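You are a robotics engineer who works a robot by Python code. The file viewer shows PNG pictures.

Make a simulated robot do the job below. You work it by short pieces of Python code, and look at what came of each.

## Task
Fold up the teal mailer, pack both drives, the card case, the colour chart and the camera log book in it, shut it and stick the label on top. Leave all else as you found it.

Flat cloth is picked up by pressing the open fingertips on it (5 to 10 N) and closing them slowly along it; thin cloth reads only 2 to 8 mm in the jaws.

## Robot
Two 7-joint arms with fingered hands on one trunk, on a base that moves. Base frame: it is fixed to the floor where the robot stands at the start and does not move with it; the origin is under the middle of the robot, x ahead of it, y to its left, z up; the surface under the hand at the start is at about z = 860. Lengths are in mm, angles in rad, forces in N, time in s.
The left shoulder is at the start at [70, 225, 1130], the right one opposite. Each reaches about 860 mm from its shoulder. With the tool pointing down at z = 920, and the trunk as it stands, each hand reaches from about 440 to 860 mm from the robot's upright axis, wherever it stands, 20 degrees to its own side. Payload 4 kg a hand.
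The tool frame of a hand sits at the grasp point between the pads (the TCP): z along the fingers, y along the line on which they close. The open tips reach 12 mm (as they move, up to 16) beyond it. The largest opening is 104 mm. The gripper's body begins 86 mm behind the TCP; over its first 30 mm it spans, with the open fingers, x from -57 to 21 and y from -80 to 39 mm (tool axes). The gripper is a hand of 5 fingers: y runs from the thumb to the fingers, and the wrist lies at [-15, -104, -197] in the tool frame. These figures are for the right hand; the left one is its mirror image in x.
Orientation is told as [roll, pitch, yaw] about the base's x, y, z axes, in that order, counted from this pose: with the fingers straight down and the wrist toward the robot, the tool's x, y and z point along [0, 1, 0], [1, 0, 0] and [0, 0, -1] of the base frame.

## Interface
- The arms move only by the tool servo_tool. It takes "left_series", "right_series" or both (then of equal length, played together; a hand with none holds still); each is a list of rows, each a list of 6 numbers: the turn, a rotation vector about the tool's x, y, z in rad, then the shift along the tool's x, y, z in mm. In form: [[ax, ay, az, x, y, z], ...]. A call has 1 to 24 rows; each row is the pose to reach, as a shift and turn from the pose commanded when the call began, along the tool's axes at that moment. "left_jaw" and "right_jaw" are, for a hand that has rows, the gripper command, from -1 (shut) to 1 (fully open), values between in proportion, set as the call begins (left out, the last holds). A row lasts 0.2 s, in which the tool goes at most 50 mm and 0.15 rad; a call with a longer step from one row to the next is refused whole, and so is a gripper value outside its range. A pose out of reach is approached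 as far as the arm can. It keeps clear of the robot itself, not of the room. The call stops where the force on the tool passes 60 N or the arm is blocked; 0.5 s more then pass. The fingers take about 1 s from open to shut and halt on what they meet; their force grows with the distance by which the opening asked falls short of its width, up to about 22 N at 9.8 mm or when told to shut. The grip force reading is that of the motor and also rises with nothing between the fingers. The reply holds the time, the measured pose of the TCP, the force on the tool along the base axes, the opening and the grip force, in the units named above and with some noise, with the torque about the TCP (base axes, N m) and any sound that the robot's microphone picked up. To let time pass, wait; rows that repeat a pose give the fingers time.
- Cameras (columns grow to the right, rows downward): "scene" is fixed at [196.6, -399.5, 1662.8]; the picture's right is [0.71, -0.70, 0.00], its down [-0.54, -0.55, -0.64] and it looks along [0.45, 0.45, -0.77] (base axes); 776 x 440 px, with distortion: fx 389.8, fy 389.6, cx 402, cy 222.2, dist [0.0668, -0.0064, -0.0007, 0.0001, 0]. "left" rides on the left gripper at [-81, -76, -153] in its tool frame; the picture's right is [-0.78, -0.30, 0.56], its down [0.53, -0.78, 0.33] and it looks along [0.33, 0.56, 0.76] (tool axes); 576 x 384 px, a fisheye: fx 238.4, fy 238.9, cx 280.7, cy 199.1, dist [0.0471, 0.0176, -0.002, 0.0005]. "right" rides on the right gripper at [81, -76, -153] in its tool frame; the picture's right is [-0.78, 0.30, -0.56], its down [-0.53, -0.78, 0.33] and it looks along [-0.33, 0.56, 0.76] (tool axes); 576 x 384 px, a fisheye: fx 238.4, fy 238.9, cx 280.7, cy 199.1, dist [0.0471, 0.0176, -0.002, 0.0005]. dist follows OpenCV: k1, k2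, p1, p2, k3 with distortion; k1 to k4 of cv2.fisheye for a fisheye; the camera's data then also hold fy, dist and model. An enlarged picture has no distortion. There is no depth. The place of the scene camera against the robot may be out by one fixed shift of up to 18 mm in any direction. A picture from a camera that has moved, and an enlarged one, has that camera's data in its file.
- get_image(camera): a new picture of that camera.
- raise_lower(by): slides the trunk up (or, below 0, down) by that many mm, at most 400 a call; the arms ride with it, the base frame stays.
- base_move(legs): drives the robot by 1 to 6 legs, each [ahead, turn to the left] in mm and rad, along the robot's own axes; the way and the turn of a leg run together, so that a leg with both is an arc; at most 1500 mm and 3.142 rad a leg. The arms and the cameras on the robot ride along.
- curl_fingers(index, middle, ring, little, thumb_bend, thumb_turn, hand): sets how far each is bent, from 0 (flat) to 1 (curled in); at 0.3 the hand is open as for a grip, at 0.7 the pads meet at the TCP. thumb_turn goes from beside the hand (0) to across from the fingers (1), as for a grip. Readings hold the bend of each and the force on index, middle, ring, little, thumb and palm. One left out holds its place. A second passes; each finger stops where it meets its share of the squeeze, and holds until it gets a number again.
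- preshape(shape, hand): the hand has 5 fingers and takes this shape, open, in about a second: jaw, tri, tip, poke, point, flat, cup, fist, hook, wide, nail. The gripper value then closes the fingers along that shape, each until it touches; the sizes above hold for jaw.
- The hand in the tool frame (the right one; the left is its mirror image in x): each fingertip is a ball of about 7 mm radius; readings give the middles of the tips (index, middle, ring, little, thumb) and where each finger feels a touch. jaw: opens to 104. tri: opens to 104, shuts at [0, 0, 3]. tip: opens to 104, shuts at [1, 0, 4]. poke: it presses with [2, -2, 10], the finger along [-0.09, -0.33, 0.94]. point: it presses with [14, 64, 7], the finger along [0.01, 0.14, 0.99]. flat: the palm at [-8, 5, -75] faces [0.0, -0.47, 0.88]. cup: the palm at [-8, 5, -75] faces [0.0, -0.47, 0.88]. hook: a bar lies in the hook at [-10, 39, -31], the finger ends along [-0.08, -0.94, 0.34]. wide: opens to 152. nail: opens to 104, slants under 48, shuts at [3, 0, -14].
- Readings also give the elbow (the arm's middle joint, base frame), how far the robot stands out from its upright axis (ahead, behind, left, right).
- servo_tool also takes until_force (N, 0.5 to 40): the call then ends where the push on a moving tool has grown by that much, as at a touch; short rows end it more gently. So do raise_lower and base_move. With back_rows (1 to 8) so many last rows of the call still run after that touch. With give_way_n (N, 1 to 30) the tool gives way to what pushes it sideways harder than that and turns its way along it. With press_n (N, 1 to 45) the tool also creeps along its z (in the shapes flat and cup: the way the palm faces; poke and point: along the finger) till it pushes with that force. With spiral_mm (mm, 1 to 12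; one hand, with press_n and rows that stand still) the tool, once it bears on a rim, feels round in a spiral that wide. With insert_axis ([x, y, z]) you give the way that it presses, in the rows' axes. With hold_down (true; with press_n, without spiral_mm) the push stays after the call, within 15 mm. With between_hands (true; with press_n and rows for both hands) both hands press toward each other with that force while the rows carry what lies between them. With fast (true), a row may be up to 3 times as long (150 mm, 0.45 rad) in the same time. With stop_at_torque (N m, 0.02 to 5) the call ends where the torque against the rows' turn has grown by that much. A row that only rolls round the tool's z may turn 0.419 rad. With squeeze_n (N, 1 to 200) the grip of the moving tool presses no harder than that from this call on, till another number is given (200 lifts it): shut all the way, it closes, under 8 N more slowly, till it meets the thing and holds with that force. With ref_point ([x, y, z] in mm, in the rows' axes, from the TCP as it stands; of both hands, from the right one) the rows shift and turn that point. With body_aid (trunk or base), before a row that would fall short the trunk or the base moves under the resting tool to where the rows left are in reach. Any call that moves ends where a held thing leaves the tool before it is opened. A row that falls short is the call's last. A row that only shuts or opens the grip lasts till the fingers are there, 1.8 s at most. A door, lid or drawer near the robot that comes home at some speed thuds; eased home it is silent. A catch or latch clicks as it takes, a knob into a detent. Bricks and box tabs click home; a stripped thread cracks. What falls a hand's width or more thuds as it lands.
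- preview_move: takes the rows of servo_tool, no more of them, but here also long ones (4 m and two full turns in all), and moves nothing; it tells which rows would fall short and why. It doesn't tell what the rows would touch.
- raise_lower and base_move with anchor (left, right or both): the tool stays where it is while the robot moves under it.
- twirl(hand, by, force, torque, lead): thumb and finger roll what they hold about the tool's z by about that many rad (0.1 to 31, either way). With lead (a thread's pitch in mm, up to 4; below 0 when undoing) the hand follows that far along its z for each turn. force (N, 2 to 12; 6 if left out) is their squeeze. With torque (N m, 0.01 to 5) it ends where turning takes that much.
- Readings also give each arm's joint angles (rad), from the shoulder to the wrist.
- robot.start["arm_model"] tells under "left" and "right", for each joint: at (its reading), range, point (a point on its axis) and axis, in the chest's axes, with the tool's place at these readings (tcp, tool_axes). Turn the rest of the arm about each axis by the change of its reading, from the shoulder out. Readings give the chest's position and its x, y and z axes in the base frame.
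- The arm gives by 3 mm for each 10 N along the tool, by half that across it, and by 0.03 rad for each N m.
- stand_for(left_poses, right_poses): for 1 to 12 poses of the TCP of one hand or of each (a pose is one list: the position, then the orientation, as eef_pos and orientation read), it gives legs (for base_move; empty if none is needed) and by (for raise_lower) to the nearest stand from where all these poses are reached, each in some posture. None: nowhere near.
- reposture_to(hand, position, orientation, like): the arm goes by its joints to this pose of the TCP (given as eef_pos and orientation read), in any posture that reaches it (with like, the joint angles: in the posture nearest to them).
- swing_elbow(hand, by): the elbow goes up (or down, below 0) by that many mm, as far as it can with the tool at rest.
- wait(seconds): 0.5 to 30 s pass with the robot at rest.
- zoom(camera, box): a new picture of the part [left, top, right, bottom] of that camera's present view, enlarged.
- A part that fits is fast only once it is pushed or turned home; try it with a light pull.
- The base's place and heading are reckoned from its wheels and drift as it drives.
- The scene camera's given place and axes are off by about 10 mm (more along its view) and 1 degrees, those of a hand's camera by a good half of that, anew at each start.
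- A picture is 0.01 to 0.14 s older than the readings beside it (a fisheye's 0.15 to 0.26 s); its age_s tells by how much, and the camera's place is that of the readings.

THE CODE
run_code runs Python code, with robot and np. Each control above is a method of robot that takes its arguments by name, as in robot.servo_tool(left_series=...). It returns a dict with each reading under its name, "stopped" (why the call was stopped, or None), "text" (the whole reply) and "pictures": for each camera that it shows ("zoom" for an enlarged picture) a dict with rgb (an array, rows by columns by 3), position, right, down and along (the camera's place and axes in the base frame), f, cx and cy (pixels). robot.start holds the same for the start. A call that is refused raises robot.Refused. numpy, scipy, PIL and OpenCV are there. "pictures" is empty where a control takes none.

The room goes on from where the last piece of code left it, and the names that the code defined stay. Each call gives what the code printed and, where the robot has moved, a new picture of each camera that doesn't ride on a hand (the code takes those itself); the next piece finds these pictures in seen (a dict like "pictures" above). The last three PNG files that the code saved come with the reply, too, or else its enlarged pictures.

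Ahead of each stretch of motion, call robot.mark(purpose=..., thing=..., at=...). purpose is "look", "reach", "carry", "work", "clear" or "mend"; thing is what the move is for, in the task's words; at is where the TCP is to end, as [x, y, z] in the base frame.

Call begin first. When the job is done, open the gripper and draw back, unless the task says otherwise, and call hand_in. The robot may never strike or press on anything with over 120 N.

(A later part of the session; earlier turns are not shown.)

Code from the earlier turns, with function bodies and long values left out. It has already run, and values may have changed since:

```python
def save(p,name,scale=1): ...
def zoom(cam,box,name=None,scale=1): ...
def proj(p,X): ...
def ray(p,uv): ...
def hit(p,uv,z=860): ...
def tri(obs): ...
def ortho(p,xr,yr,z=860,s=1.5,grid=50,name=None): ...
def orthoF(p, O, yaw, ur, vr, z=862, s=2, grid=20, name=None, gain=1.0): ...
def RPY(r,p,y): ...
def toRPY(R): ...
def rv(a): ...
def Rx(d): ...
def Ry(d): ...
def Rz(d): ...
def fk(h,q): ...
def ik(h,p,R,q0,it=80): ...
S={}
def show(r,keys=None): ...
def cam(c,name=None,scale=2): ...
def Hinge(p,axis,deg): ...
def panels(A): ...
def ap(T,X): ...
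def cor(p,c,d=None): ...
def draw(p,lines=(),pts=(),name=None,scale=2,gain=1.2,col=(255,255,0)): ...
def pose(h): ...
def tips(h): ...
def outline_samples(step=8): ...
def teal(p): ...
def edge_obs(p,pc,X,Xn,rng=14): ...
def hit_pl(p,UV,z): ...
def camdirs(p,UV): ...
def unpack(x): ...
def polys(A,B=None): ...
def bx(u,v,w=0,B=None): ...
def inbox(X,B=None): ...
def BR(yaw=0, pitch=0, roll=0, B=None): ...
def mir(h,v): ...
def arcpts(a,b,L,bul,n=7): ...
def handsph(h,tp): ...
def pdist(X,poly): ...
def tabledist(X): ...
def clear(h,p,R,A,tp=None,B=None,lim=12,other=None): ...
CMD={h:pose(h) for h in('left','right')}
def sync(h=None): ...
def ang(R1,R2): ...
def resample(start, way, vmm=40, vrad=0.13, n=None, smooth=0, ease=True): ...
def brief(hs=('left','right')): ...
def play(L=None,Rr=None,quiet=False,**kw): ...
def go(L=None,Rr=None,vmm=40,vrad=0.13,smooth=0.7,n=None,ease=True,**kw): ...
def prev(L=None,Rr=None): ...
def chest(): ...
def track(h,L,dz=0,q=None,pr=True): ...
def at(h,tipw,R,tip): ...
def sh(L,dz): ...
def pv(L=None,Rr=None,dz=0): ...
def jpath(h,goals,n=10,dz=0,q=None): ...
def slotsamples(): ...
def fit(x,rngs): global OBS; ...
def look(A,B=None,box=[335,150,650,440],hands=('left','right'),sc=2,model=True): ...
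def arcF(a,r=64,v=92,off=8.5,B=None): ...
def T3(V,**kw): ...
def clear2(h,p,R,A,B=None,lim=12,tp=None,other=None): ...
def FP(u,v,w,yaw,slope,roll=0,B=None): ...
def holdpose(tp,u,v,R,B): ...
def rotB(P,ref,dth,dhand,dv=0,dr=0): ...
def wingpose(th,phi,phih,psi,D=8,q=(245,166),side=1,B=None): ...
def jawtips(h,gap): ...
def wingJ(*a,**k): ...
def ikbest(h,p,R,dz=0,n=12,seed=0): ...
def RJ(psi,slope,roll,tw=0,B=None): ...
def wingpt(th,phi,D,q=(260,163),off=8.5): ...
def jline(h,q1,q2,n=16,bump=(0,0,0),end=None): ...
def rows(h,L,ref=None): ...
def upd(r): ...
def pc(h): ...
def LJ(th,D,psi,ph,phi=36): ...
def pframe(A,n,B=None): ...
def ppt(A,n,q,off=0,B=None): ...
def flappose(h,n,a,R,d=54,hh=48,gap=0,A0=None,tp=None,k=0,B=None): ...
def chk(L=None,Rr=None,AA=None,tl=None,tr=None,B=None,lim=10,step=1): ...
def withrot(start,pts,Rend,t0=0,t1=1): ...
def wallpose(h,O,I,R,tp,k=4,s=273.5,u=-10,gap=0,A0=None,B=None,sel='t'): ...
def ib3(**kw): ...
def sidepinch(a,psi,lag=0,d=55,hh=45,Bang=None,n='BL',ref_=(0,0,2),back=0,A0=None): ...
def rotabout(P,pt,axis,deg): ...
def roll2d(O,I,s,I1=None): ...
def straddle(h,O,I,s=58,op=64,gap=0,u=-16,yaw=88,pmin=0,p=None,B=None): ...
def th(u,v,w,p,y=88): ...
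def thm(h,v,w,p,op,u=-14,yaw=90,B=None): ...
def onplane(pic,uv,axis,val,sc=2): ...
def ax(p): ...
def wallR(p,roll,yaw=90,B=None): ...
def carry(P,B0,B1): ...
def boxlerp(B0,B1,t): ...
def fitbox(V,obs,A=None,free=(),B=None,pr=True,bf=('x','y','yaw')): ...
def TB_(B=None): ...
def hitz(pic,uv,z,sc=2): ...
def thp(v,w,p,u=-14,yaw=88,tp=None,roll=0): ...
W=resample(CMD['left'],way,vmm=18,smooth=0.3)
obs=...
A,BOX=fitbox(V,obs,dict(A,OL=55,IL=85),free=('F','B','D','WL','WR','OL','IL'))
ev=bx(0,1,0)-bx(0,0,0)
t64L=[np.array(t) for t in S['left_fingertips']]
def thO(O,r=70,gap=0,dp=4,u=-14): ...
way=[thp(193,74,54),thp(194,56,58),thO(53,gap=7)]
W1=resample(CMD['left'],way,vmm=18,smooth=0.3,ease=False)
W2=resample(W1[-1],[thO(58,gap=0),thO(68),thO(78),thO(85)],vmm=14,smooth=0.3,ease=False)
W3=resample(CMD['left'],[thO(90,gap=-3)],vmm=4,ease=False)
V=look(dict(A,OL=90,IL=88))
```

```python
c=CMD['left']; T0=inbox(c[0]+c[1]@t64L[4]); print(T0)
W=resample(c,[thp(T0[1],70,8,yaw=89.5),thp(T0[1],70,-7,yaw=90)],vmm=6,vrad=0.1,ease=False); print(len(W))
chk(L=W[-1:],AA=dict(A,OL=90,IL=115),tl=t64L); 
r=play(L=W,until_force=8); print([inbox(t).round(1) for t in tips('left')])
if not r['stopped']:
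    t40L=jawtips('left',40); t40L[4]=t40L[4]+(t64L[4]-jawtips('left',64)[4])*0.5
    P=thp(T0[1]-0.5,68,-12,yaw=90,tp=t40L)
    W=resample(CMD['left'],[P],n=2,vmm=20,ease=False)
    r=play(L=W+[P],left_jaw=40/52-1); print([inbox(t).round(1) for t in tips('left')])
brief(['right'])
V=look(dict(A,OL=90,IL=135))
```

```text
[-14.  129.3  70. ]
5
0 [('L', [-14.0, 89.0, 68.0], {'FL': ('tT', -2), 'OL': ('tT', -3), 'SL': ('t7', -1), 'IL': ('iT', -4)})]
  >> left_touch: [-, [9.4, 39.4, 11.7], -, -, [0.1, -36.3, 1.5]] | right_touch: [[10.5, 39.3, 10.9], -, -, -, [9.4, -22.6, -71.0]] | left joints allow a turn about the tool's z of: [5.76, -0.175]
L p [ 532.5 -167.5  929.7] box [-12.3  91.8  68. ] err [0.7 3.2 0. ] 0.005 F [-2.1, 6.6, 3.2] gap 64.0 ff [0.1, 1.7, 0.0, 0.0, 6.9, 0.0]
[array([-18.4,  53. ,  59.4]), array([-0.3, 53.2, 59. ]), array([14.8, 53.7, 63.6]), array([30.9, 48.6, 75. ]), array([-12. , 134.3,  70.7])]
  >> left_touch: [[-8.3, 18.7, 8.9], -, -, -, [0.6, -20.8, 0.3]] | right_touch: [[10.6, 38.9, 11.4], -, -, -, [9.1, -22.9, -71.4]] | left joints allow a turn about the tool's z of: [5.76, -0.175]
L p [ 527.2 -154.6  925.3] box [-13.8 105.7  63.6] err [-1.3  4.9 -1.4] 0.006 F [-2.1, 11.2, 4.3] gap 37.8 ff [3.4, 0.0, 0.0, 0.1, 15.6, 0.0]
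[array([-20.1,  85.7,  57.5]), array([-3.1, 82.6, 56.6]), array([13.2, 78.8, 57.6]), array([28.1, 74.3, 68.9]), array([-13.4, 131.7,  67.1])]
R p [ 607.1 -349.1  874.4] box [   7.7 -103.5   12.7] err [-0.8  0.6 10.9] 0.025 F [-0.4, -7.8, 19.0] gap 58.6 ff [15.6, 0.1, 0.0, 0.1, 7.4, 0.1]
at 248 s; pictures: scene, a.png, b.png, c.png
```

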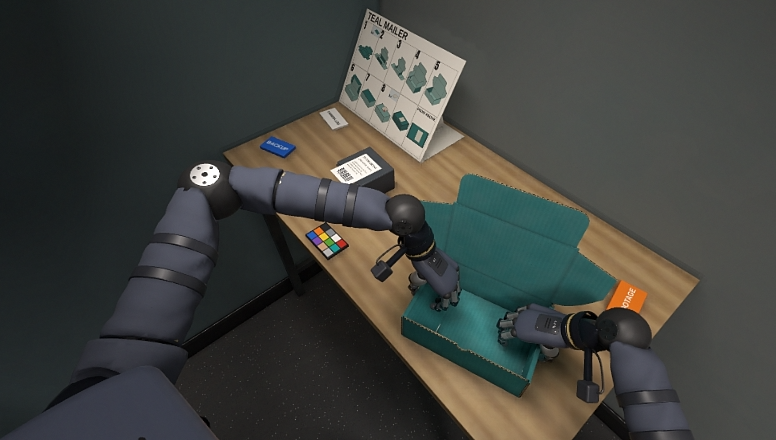

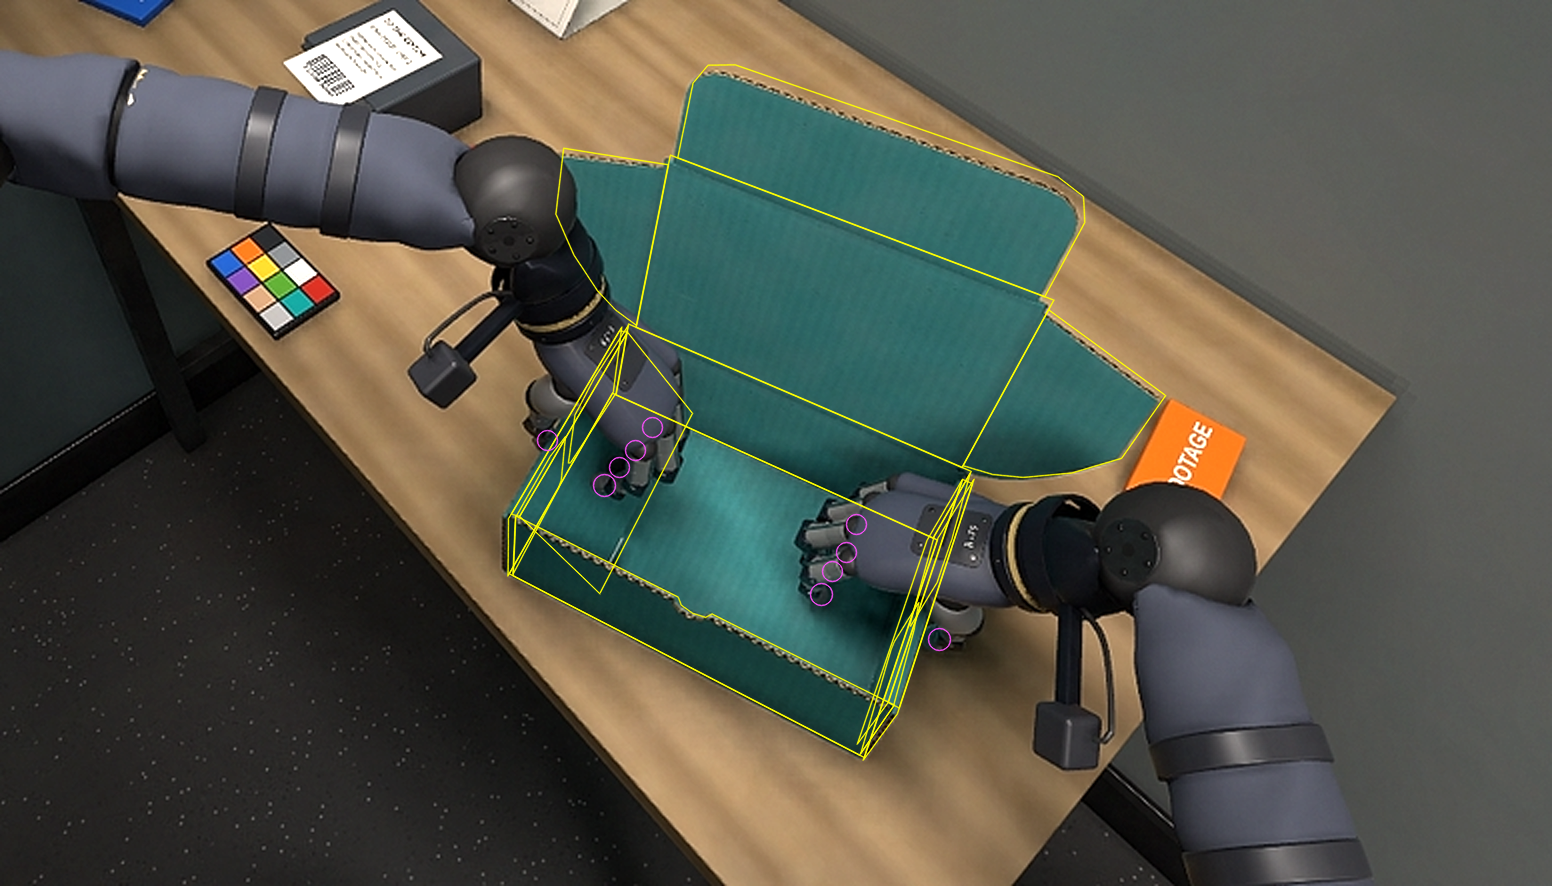

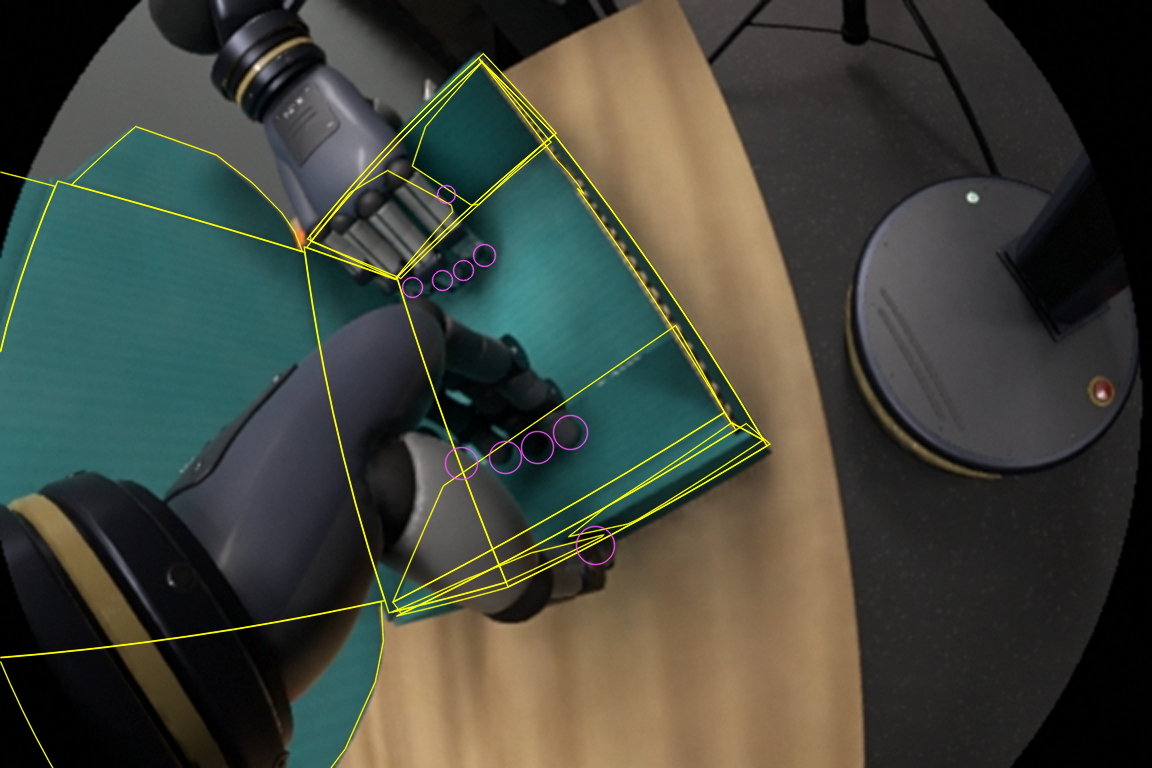

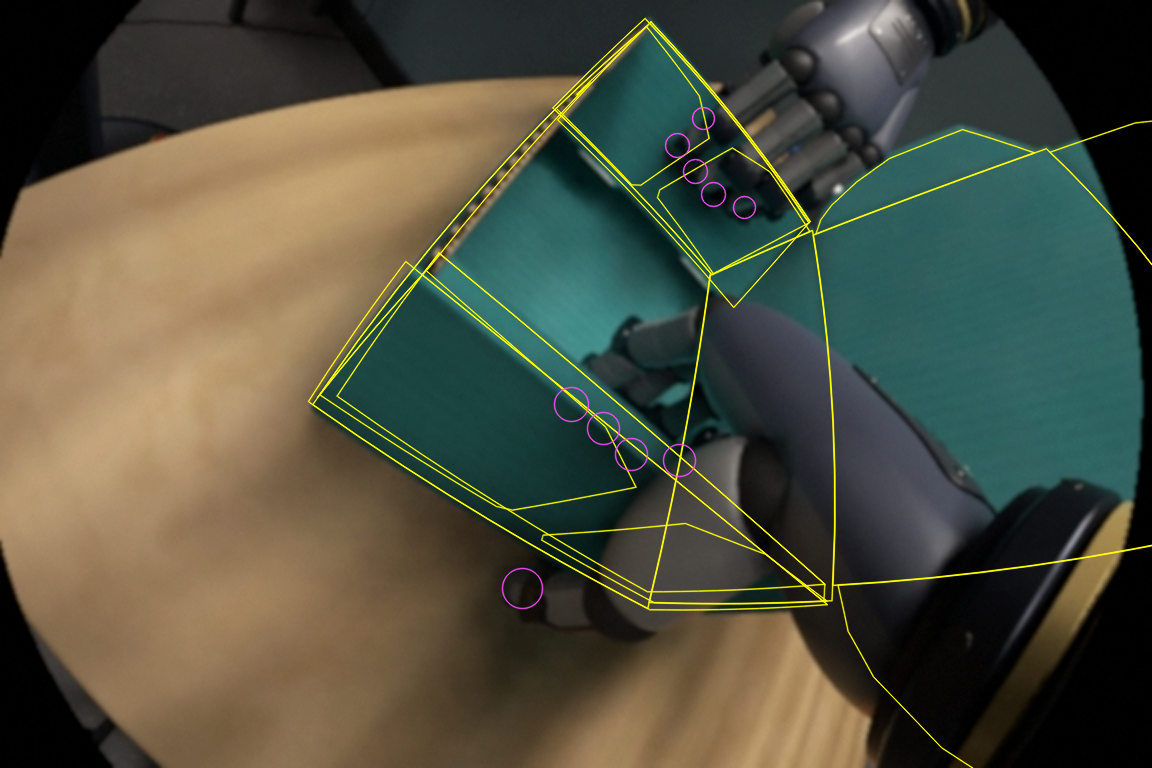

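```python
P1=(bx(-6,111.5,46),wallR(4,12,-90)); P2=(bx(4,115.5,33),wallR(-1,22,-90)); P3=(bx(10,121,25),wallR(-4,28,-90)); P4=(bx(12,121,12),wallR(-4,30,-90))
W1=resample(CMD['left'],[P1,P2],vmm=10,vrad=0.1,smooth=0.3,ease=False); W2=resample(P2,[P3],n=3,ease=False)
pv(L=W1+W2+[P4]); track('left',[P1,P2,P3,P4])
print(clear2('left',*P2,dict(A,OL=90,IL=166),tp=jawtips('left',24)),clear2('left',*P3,dict(A,OL=90,IL=180),tp=jawtips('left',9),other=(*pose('right'),S['right_fingertips'])))
play(L=W1,left_jaw=25/52-1,squeeze_n=12); print([inbox(t).round(1) for t in tips('left')])
play(L=W2+[P3,P3],left_jaw=-1,squeeze_n=200); print([inbox(t).round(1) for t in tips('left')]); brief(['right'])
za=cor(zoom('right',[270,10,420,150]),'right'); draw(za,[],[],'a.png',2,gain=2.4)
zb=cor(cam('left'),'left'); draw(zb,[],[],'b.png',2,gain=1.6)
```

```text
every row is in reach
  q [ 1.42  0.7  -1.45  1.82 -1.64  1.01  2.71] e 0 0.00 margin 0.29 elbow [ 332.  423. 1097.] wrist [ 487.  154. 1109.]
  q [ 1.04  0.72 -1.07  1.92 -1.93  1.07  2.6 ] e 0 0.00 margin 0.40 elbow [ 300.  428. 1011.] wrist [ 463.  173. 1080.]
  q [ 0.81  0.68 -0.85  1.96 -2.05  1.09  2.46] e 0 0.00 margin 0.55 elbow [272. 421. 961.] wrist [ 451.  188. 1060.]
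  q [ 0.7   0.63 -0.75  1.96 -2.13  1.11  2.39] e 0 0.00 margin 0.55 elbow [259. 409. 935.] wrist [ 447.  188. 1044.]
{'FL': ('tT', 7), 'BL': ('tT', 4), 'OL': ('tT', 3), 'IL': ('iT', -1)} {'base': ('iT', 11), 'FL': ('iT', 10), 'BL': ('tT', 1), 'OL': ('tT', 1), 'SL': ('palm', 2), 'IL': ('iT', 0)}
  >> left_touch: [[-6.5, 13.6, 4.5], -, -, -, [-1.1, -12.8, 2.3]] | right_touch: [[9.7, 39.8, 10.8], -, -, -, [9.0, -21.6, -70.7]] | left joints allow a turn about the tool's z of: [5.061, 0.0]
L p [ 539.4 -141.9  898.5] box [  1.5 114.4  36.8] err [-2.1 -1.7  3.8] 0.008 F [-5.3, 0.2, 8.3] gap 27.8 ff [6.0, 0.3, 0.0, 0.0, 8.1, 0.0]
[array([-3.2, 95.4, 32.2]), array([12.1, 95.7, 38.8]), array([26. , 97.5, 46.9]), array([35.6, 95.9, 63.9]), array([  1.4, 131.9,  34.2])]
  >> left_mean force: [-9.09, -2.22, 17.67] | left_touch: [[-7.0, 16.1, 4.4], [9.5, 13.6, 3.9], [26.9, 10.5, 1.1], -, [-1.0, -11.2, 1.1]] | right_mean force: [2.12, -3.79, 17.4] | right_touch: [[8.6, 40.0, 11.3], -, -, -, [9.2, -21.8, -71.0]] | left joints allow a turn about the tool's z of: [4.887, 0.0]
L p [ 541.  -137.5  896.2] box [  4.3 118.2  34.5] err [-4.7 -4.3  9.5] 0.012 F [-9.0, -0.9, 17.5] gap 24.8 ff [16.5, 4.2, 2.6, 0.1, 21.5, 0.0]
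[array([-0. , 97.9, 30.3]), array([14.1, 99.4, 38.6]), array([ 27.1, 102.8,  48.3]), array([ 35. , 101.8,  65.9]), array([  4.4, 133.2,  32. ])]
R p [ 606.  -349.6  873.3] box [   6.5 -103.6   11.6] err [-1.9  0.1  9.8] 0.025 F [2.5, -2.6, 16.8] gap 58.7 ff [14.9, 0.0, 0.0, 0.0, 3.6, 0.0]
at 251 s; pictures: scene, a.png, b.png
```

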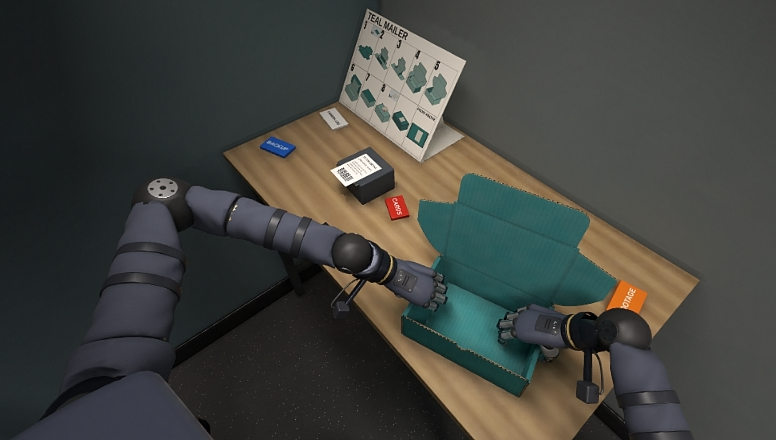

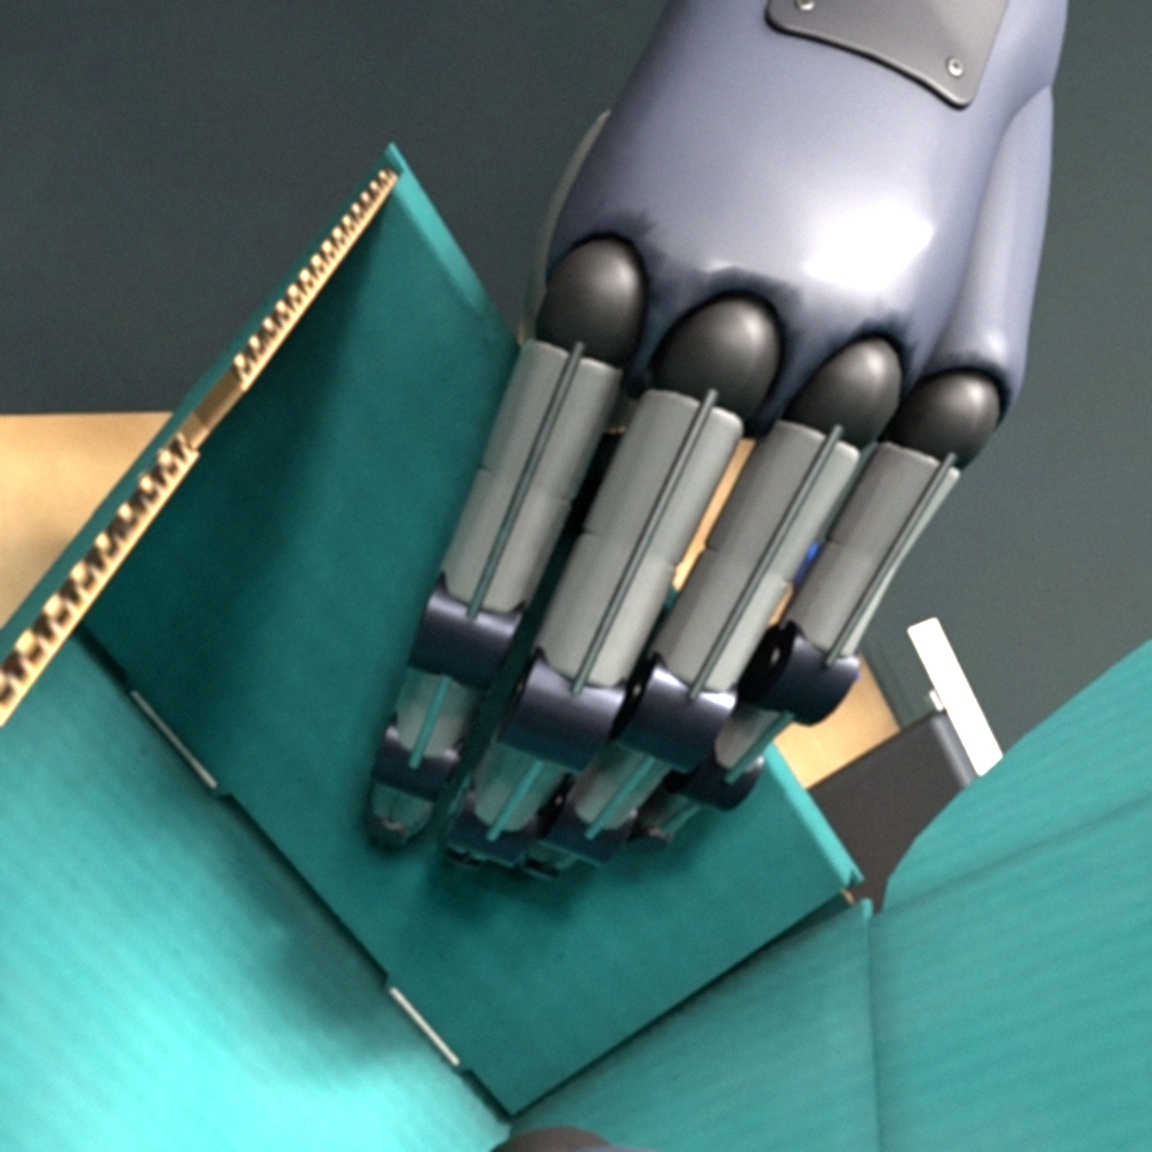

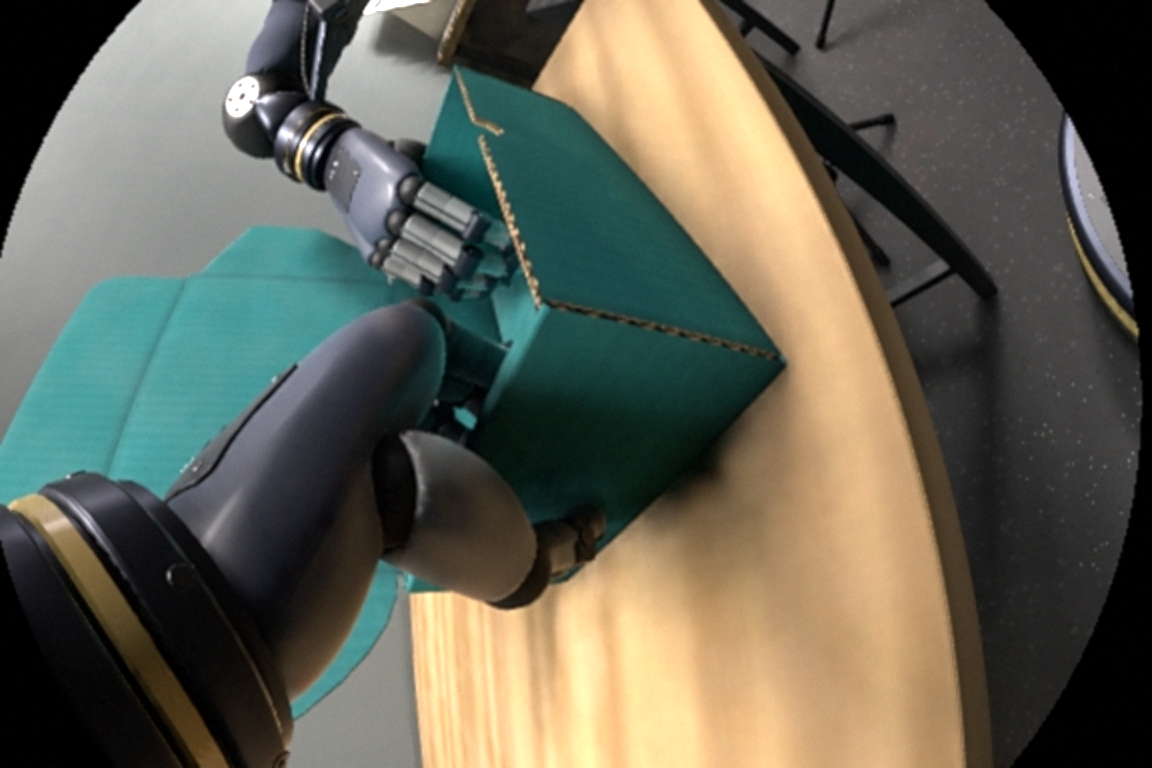

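```python
p,R=pose('left')
Pa=(bx(4,118.5,35),wallR(-6,27,-90)); Pb=(bx(4,120,36.5),wallR(-14,27,-90))
W=resample(CMD['left'],[Pa],n=2,ease=False)+resample(Pa,[Pb],n=3,ease=False)+[Pb]
play(L=W); print([inbox(t).round(1) for t in tips('left')]); brief(['right'])
za=cor(zoom('right',[270,10,420,150]),'right'); draw(za,[],[],'a.png',2,gain=2.4)
zb=cor(cam('left'),'left'); draw(zb,[],[],'b.png',2,gain=1.6)
```

```text
>> left_touch: [[-6.7, 14.2, 3.5], [9.8, 12.7, 3.8], [27.0, 11.1, -0.5], -, [-0.5, -9.4, 2.6]] | right_touch: [[10.5, 39.7, 11.2], -, -, -, [9.4, -22.1, -71.0]] | left joints allow a turn about the tool's z of: [4.538, 0.0]
L p [ 540.9 -137.   897.1] box [  4.4 118.7  35.4] err [ 0.7 -1.2 -1.1] 0.009 F [-1.2, 0.1, 0.8] gap 22.8 ff [10.2, 3.6, 3.2, 0.0, 18.7, 0.0]
[array([-2.3, 97.9, 32.7]), array([12.8, 99.9, 42. ]), array([ 27.1, 102.7,  51.5]), array([ 34.5, 104.5,  68.4]), array([  5.7, 132.1,  31. ])]
R p [ 606.8 -349.1  873.8] box [   7.4 -103.4   12.1] err [-1.1  0.6 10.3] 0.029 F [-1.9, -5.3, 19.3] gap 58.7 ff [17.0, 0.0, 0.0, 0.0, 4.1, 0.0]
at 252 s; pictures: scene, a.png, b.png
```

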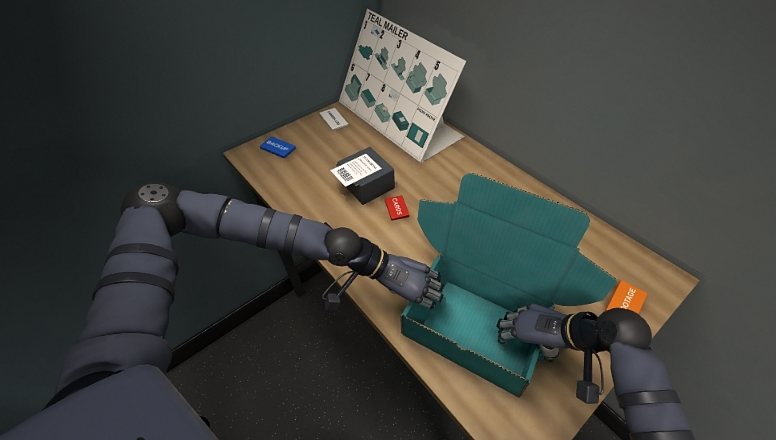

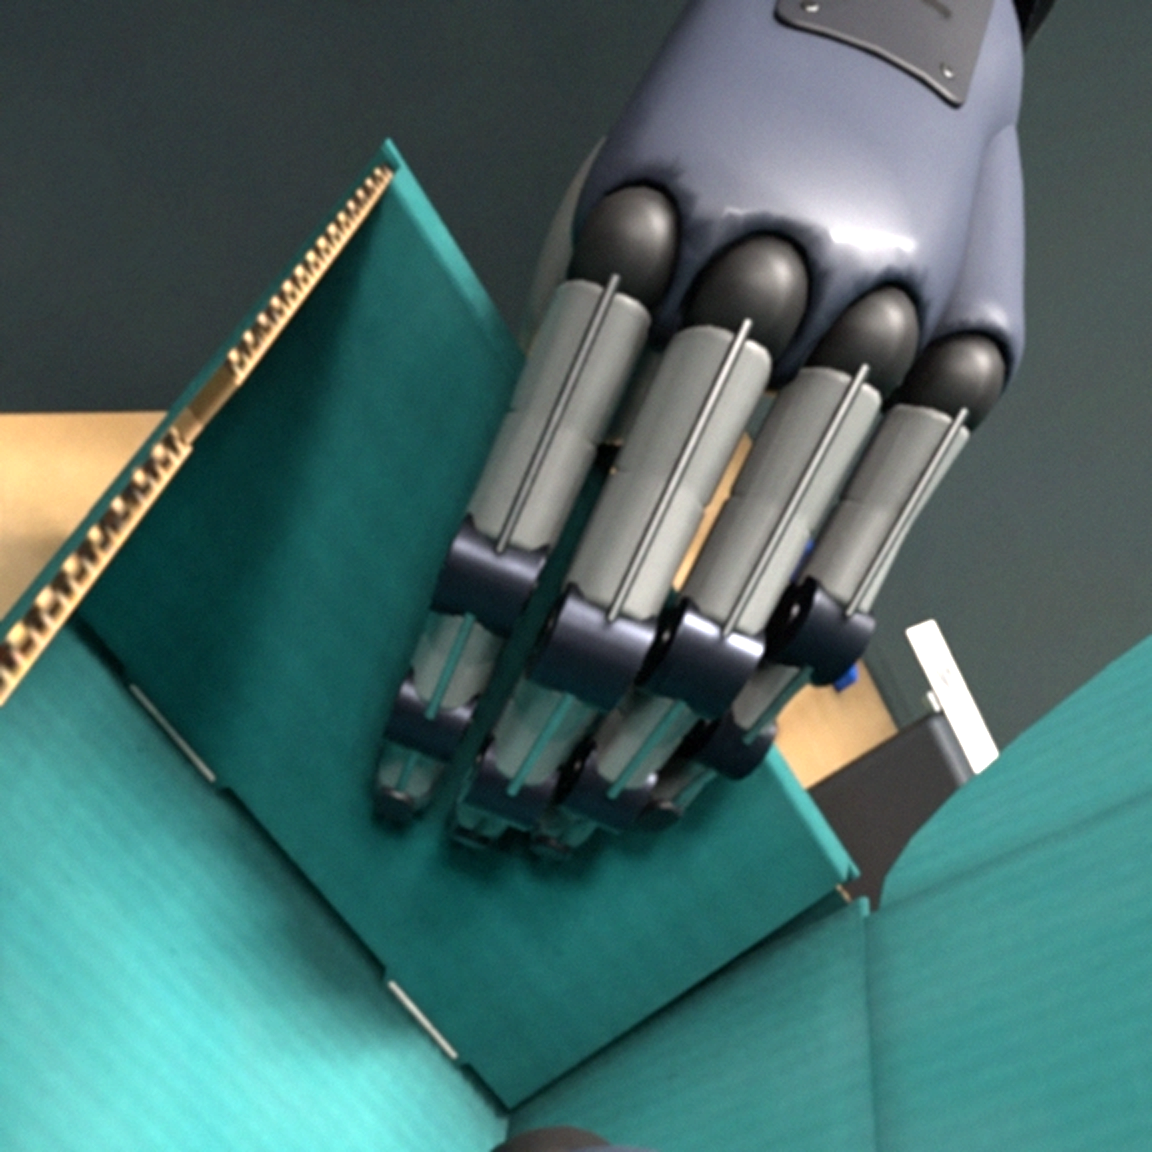

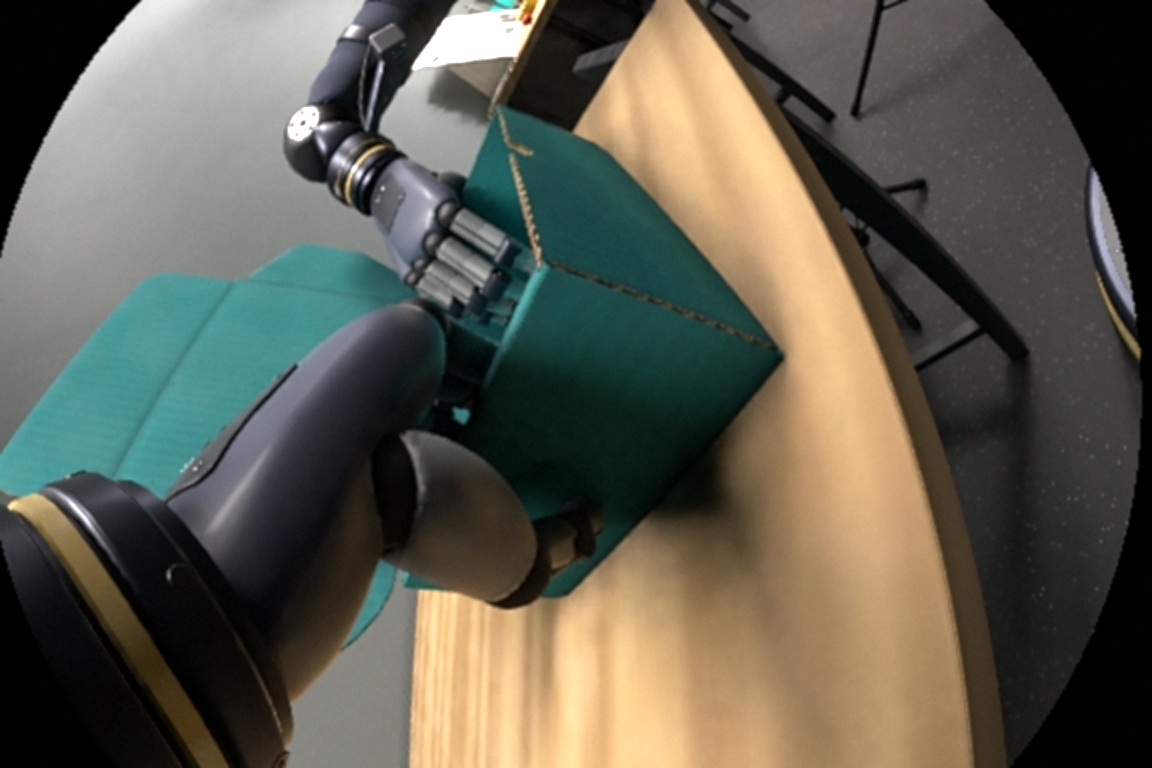

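```python
Pa=(bx(-8,113,14.5),wallR(-2,5,-90))
W=resample(CMD['left'],[(bx(-2,115,29),wallR(-8,17,-90)),Pa],vmm=8,vrad=0.11,smooth=0.3,ease=False); print(len(W))
pv(L=W); track('left',W[::2]+[Pa]); print(clear2('left',*Pa,dict(A,OL=90,IL=166),tp=jawtips('left',37)))
Pb=(bx(-8,120.5,15),wallR(-8,6,-90)); print(clear2('left',*Pb,dict(A,OL=90,IL=180),tp=jawtips('left',10))); track('left',[Pb])
```

```text
4
every row is in reach
  q [ 1.19  0.86 -1.33  1.91 -1.66  0.72  2.45] e 0 0.00 margin 0.56 elbow [ 285.  462. 1056.] wrist [ 464.  208. 1061.]
  q [ 1.2   0.76 -1.3   1.81 -1.59  0.92  2.53] e 0 0.00 margin 0.48 elbow [ 307.  438. 1053.] wrist [ 491.  188. 1069.]
  q [ 1.27  0.72 -1.38  1.74 -1.5   0.97  2.54] e 0 0.00 margin 0.46 elbow [ 320.  428. 1065.] wrist [ 507.  180. 1069.]
{'base': ('iT', 3), 'FL': ('tT', 8), 'OL': ('tT', 7), 'SL': ('palm', 9), 'IL': ('iT', 3), 'table': ('tT', 4)}
{'base': ('iT', 4), 'FL': ('tT', 1), 'BL': ('lT', 7), 'OL': ('tT', 1), 'SL': ('l2', 2), 'IL': ('iT', 1), 'table': ('tT', 4)}
  q [ 1.4   0.8  -1.59  1.76 -1.29  0.75  2.38] e 0 0.00 margin 0.62 elbow [ 310.  448. 1096.] wrist [ 502.  206. 1057.]
at 252 s; pictures: scene
```

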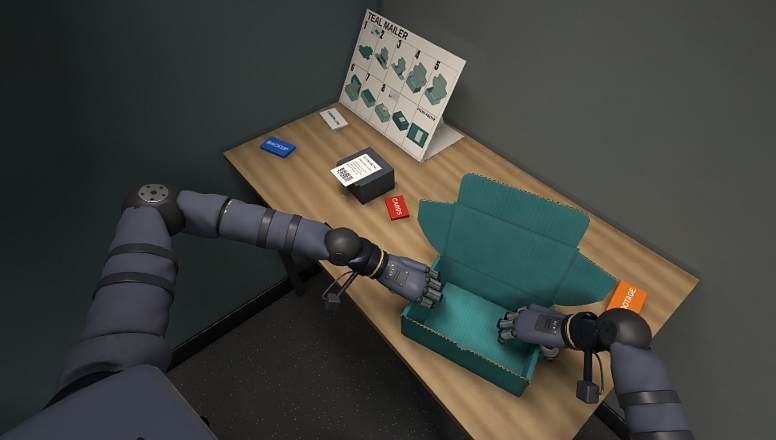

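```python
robot.mark(purpose='work',thing='mailer: press the left inner wall home at its foot',at=Pb[0].round().tolist())
play(L=W+[Pa],left_jaw=36/52-1); print([inbox(t).round(1) for t in tips('left')])
Pm=(bx(-8,116,14.5),wallR(-3,5,-90))
W2=[Pm,Pm]+resample(Pm,[Pb],n=4,ease=False)+[Pb]
play(L=W2,left_jaw=-1,squeeze_n=200); print([inbox(t).round(1) for t in tips('left')]); brief(['right'])
za=cor(zoom('right',[270,10,420,150]),'right'); draw(za,[],[],'a.png',2,gain=2.4)
zb=cor(cam('left'),'left'); draw(zb,[],[],'b.png',2,gain=1.6)
```

```text
>> left_touch: [-, [9.9, 20.1, 6.1], -, -, -] | right_touch: [[9.6, 40.4, 11.2], -, -, -, [9.1, -22.5, -70.9]] | left joints allow a turn about the tool's z of: [5.76, -0.175]
L p [ 531.5 -146.2  875.8] box [ -7.3 112.5  14.1] err [ 0.8 -0.2 -0.4] 0.006 F [0.1, -1.2, 1.1] gap 38.8 ff [0.2, 1.0, 0.0, 0.0, 0.0, 0.1]
[array([-13. ,  85.8,  10.2]), array([ 3.2, 87. , 12. ]), array([20.4, 86.1, 17. ]), array([33.4, 85.7, 31.3]), array([ -7.4, 138.2,   9.9])]
  >> left_touch: [[-6.0, 17.4, 4.4], [10.8, 15.7, 3.2], [25.9, 16.2, -0.1], [42.1, 13.8, -11.6], [0.2, -9.3, 2.7]] | right_touch: [[10.6, 39.7, 11.2], -, -, -, [9.0, -22.8, -70.5]] | left joints allow a turn about the tool's z of: [5.934, -0.175]
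L p [ 529.  -138.2  873.8] box [ -7.4 120.9  12.1] err [ 0.5  0.6 -2.9] 0.01 F [-1.2, 1.9, -1.7] gap 25.1 ff [9.4, 2.5, 1.3, 0.7, 16.9, 0.0]
[array([-13.9,  99.5,  10.6]), array([ 2.4, 98.6, 14.1]), array([18.8, 99.6, 19.5]), array([ 33.6, 102.9,  31.8]), array([ -6.5, 133. ,   8.7])]
R p [ 606.4 -348.4  875.4] box [   7.2 -102.6   13.7] err [-1.5  1.3 11.9] 0.027 F [-1.5, -5.0, 18.6] gap 58.7 ff [17.8, 0.1, 0.0, 0.0, 3.4, 0.0]
at 257 s; pictures: scene, a.png, b.png
```

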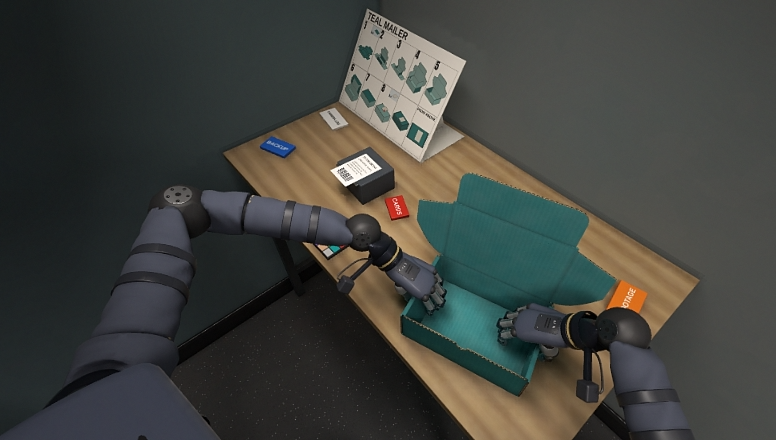

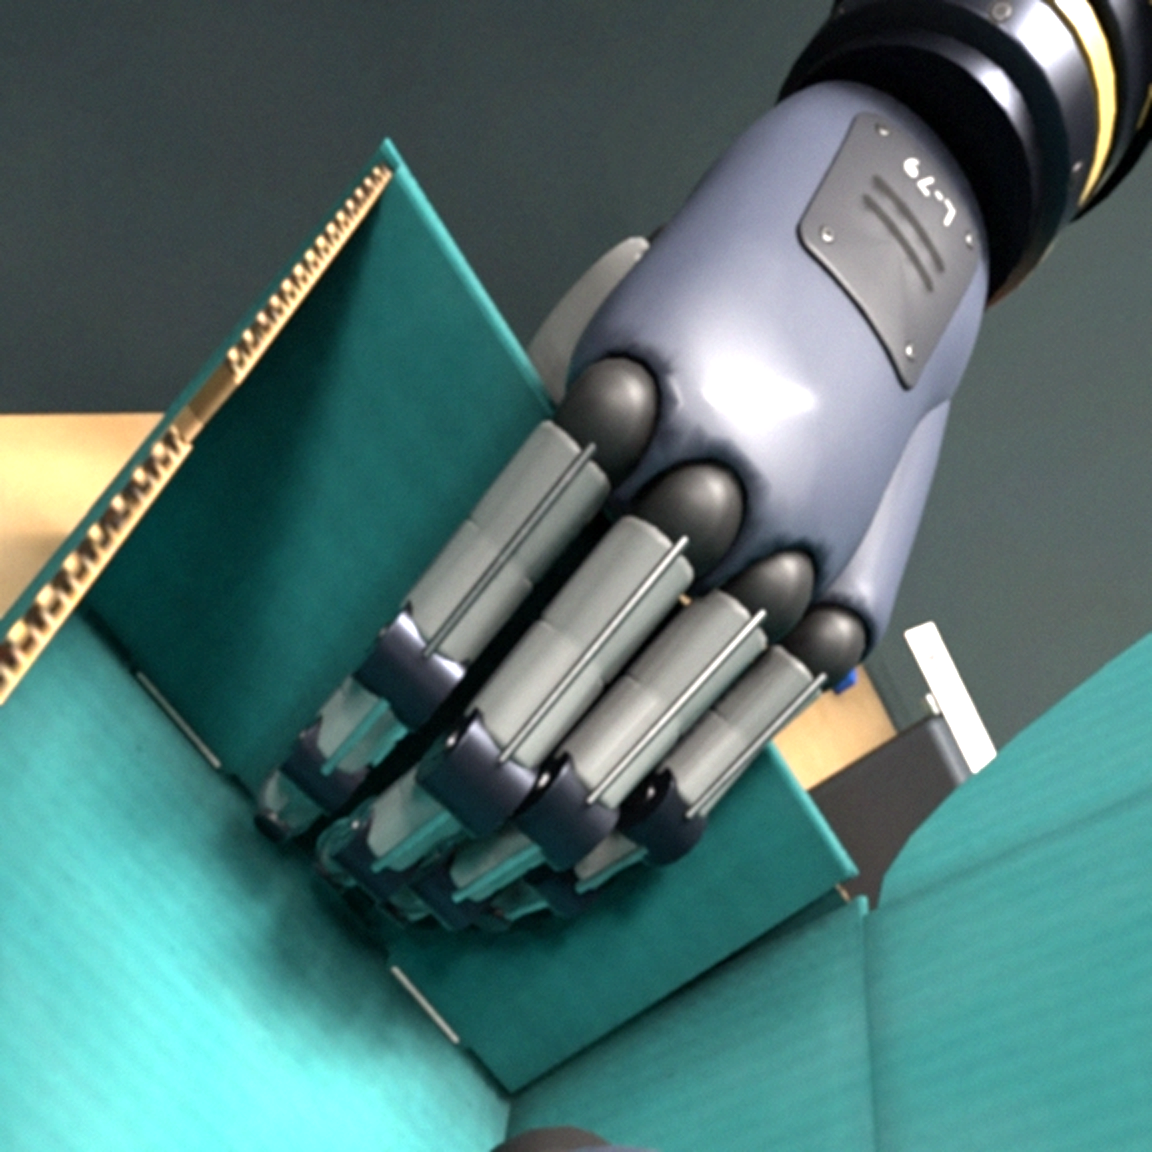

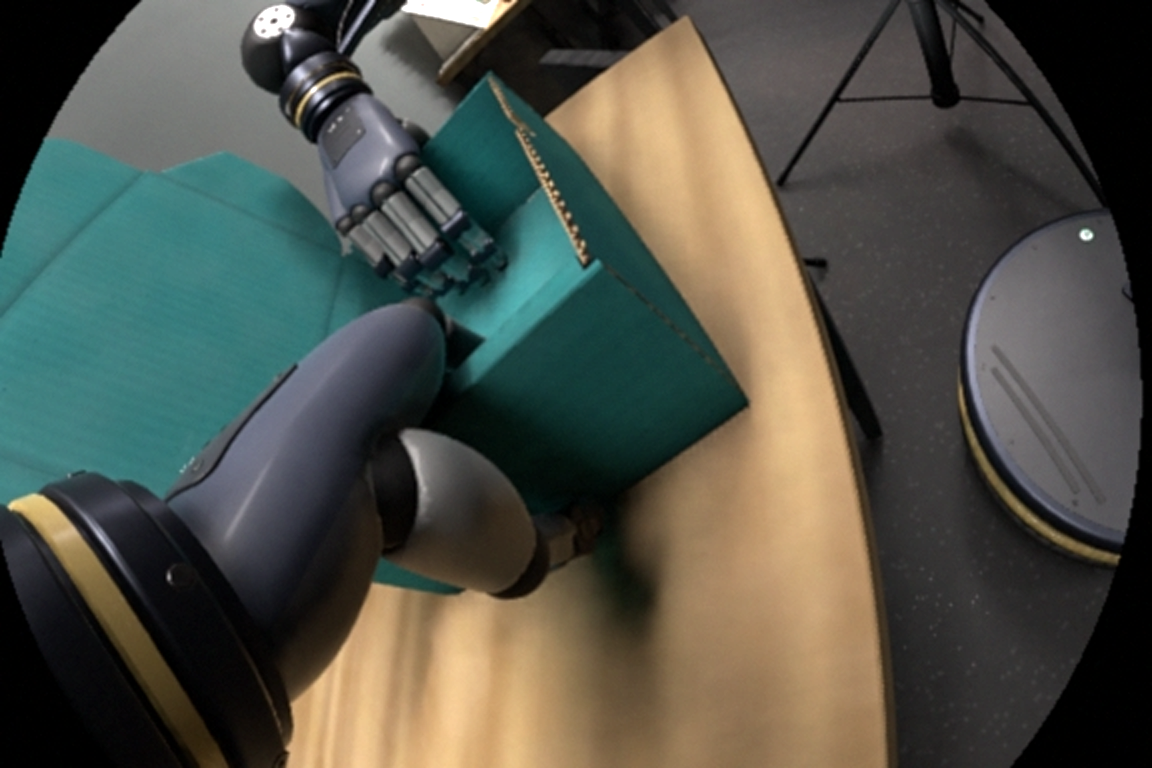

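```python
print(S['left_finger_force'],S['left_bend'])
c=CMD['left']; cr=CMD['right']
WL_=resample(c,[(c[0]+ev*7+[0,0,1],c[1])],n=4,ease=False); WL_+=[WL_[-1]]*3
WR_=resample(cr,[(cr[0]+[0,0,-4]+ev*1.5,cr[1])],n=2,ease=False)
play(WL_,WR_); print([inbox(t).round(1) for t in tips('left')]); print(S['left_finger_force'],S['left_bend'])
za=cor(zoom('right',[270,10,420,150]),'right'); draw(za,[],[],'a.png',2,gain=2.4)
```

```text
22.3 [0.59, 0.59, 0.6, 0.62, 0.63, 1.0]
  >> left_mean force: [1.19, -1.68, -4.15] | left_touch: [[-6.6, 14.2, 4.4], [11.1, 14.3, 3.3], [27.9, 14.5, 0.0], [42.2, 12.5, -12.6], [-0.4, -5.9, 1.8]] | right_mean force: [-0.65, -2.71, 24.5] | right_touch: [[9.8, 40.2, 12.3], [-6.8, 36.2, 11.5], -, -, [9.2, -21.1, -71.9]] | left joints allow a turn about the tool's z of: [5.76, -0.175] | right joints allow a turn about the tool's z of: [2.443, -2.269]
L p [ 527.1 -133.2  875.4] box [ -7.8 126.2  13.7] err [ 0.6 -1.1 -2.3] 0.007 F [0.7, -1.8, -4.5] gap 19.8 ff [9.9, 3.1, 1.8, 1.4, 15.0, 0.1]
R p [ 608.  -347.   874.3] box [   9.2 -101.7   12.6] err [ 0.6  1.2 14.8] 0.034 F [-1.2, -3.6, 24.5] gap 58.7 ff [21.6, 1.5, 0.1, 0.0, 1.7, 0.0]
[array([-13.9, 106.8,  12.3]), array([  2.8, 106.7,  14.5]), array([ 19.6, 107.3,  19. ]), array([ 32.9, 109.6,  32.8]), array([ -7.2, 136.1,   9.4])]
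22.2 [0.61, 0.61, 0.62, 0.64, 0.65, 1.0]
at 259 s; pictures: scene, a.png
```

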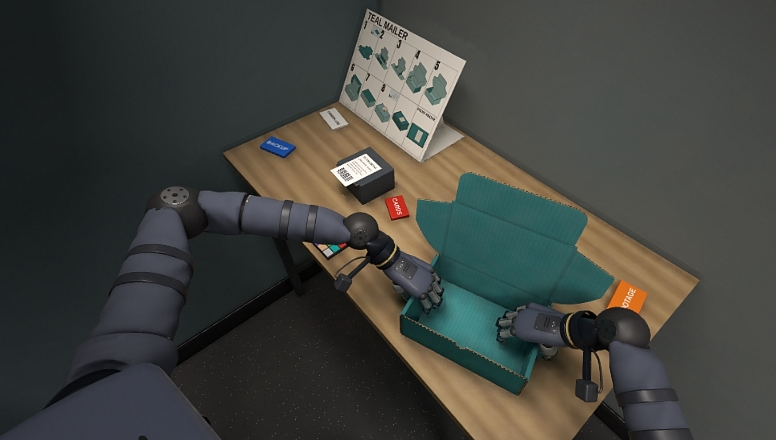

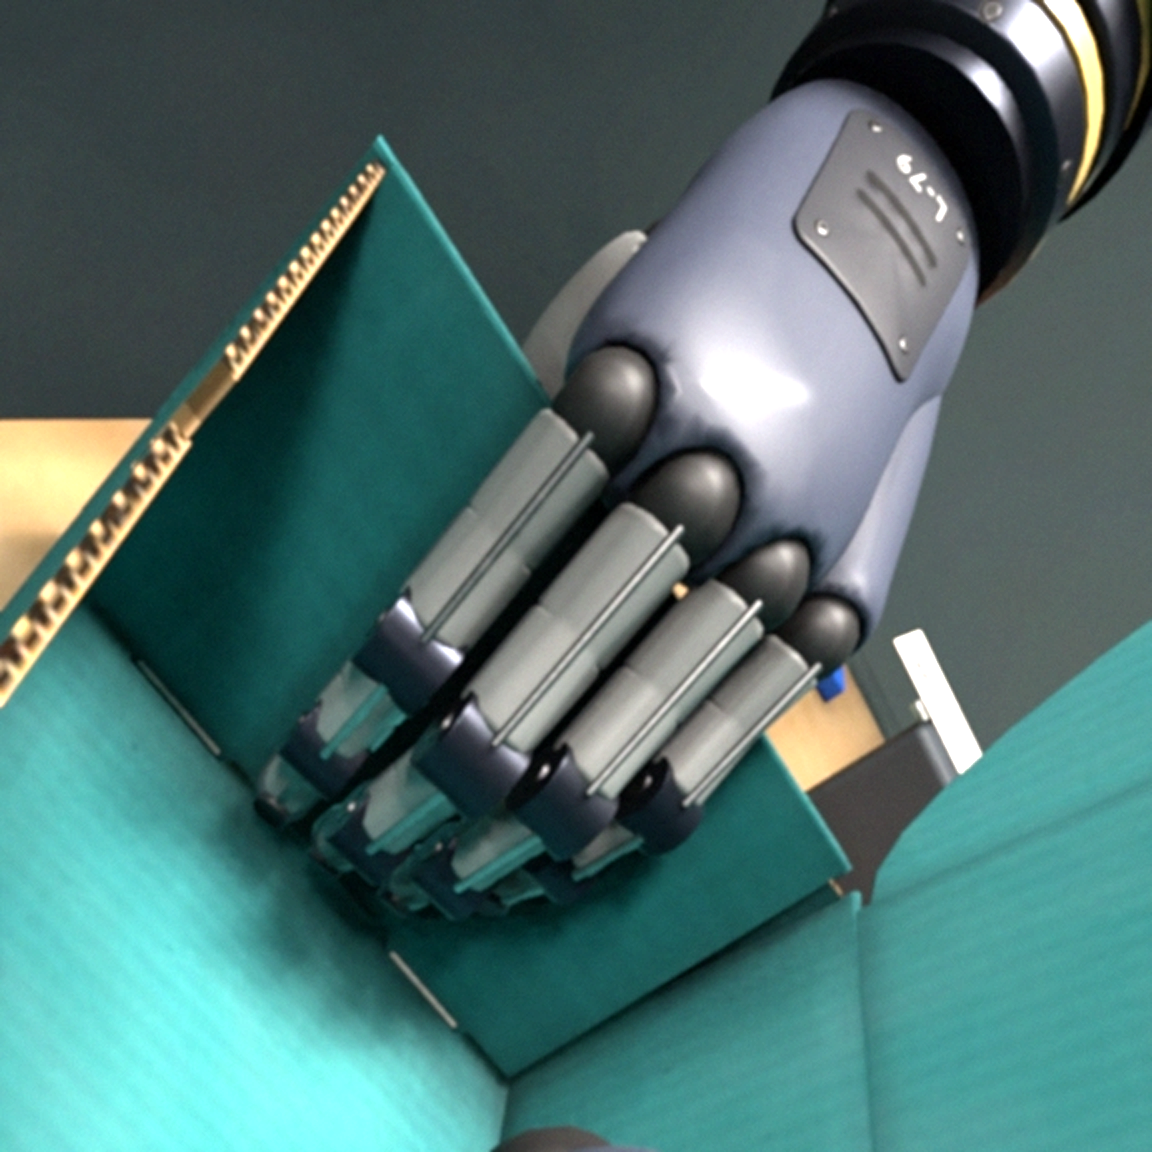

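```python
c=CMD['left']
P=(c[0]+ev*5+[0,0,1.5],wallR(-11,6,-90))
WL_=resample(c,[P],n=4,ease=False); WL_+=[WL_[-1]]*4
play(WL_); print([inbox(t).round(1) for t in tips('left')]); print(S['left_finger_force'],S['left_bend']); brief(['right'])
za=cor(zoom('right',[270,10,420,150]),'right'); draw(za,[],[],'a.png',2,gain=2.4)
```

```text
>> left_mean force: [1.82, -4.17, -5.46] | left_touch: [[-5.6, 10.3, 2.7], [10.8, 10.6, 3.1], [28.1, 10.5, -1.1], [47.3, 18.0, -64.1], [1.0, -2.9, 3.1]] | right_mean force: [-0.72, -0.87, 24.16] | right_touch: [[10.4, 41.5, 10.8], [-6.9, 36.3, 11.3], -, -, [9.8, -19.5, -71.5]] | left joints allow a turn about the tool's z of: [6.109, -0.175]
L p [ 525.8 -128.6  877.1] box [ -7.7 131.   15.4] err [ 0.7 -1.3 -2.1] 0.019 F [1.4, -3.9, -5.0] gap 13.8 ff [9.6, 2.4, 1.7, 4.3, 14.4, 0.1]
[array([-13.8, 116.9,  13.8]), array([  3. , 114.2,  16.7]), array([ 18.8, 114.9,  20.9]), array([ 32.2, 115.9,  35.7]), array([ -7.4, 139. ,  11.5])]
22.4 [0.64, 0.64, 0.64, 0.65, 0.66, 1.0]
R p [ 607.9 -346.5  874.3] box [   9.2 -101.2   12.6] err [ 0.5  1.7 14.8] 0.036 F [-1.1, -1.0, 24.5] gap 59.3 ff [20.8, 2.8, 0.1, 0.0, 0.7, 0.1]
at 261 s; pictures: scene, a.png
```

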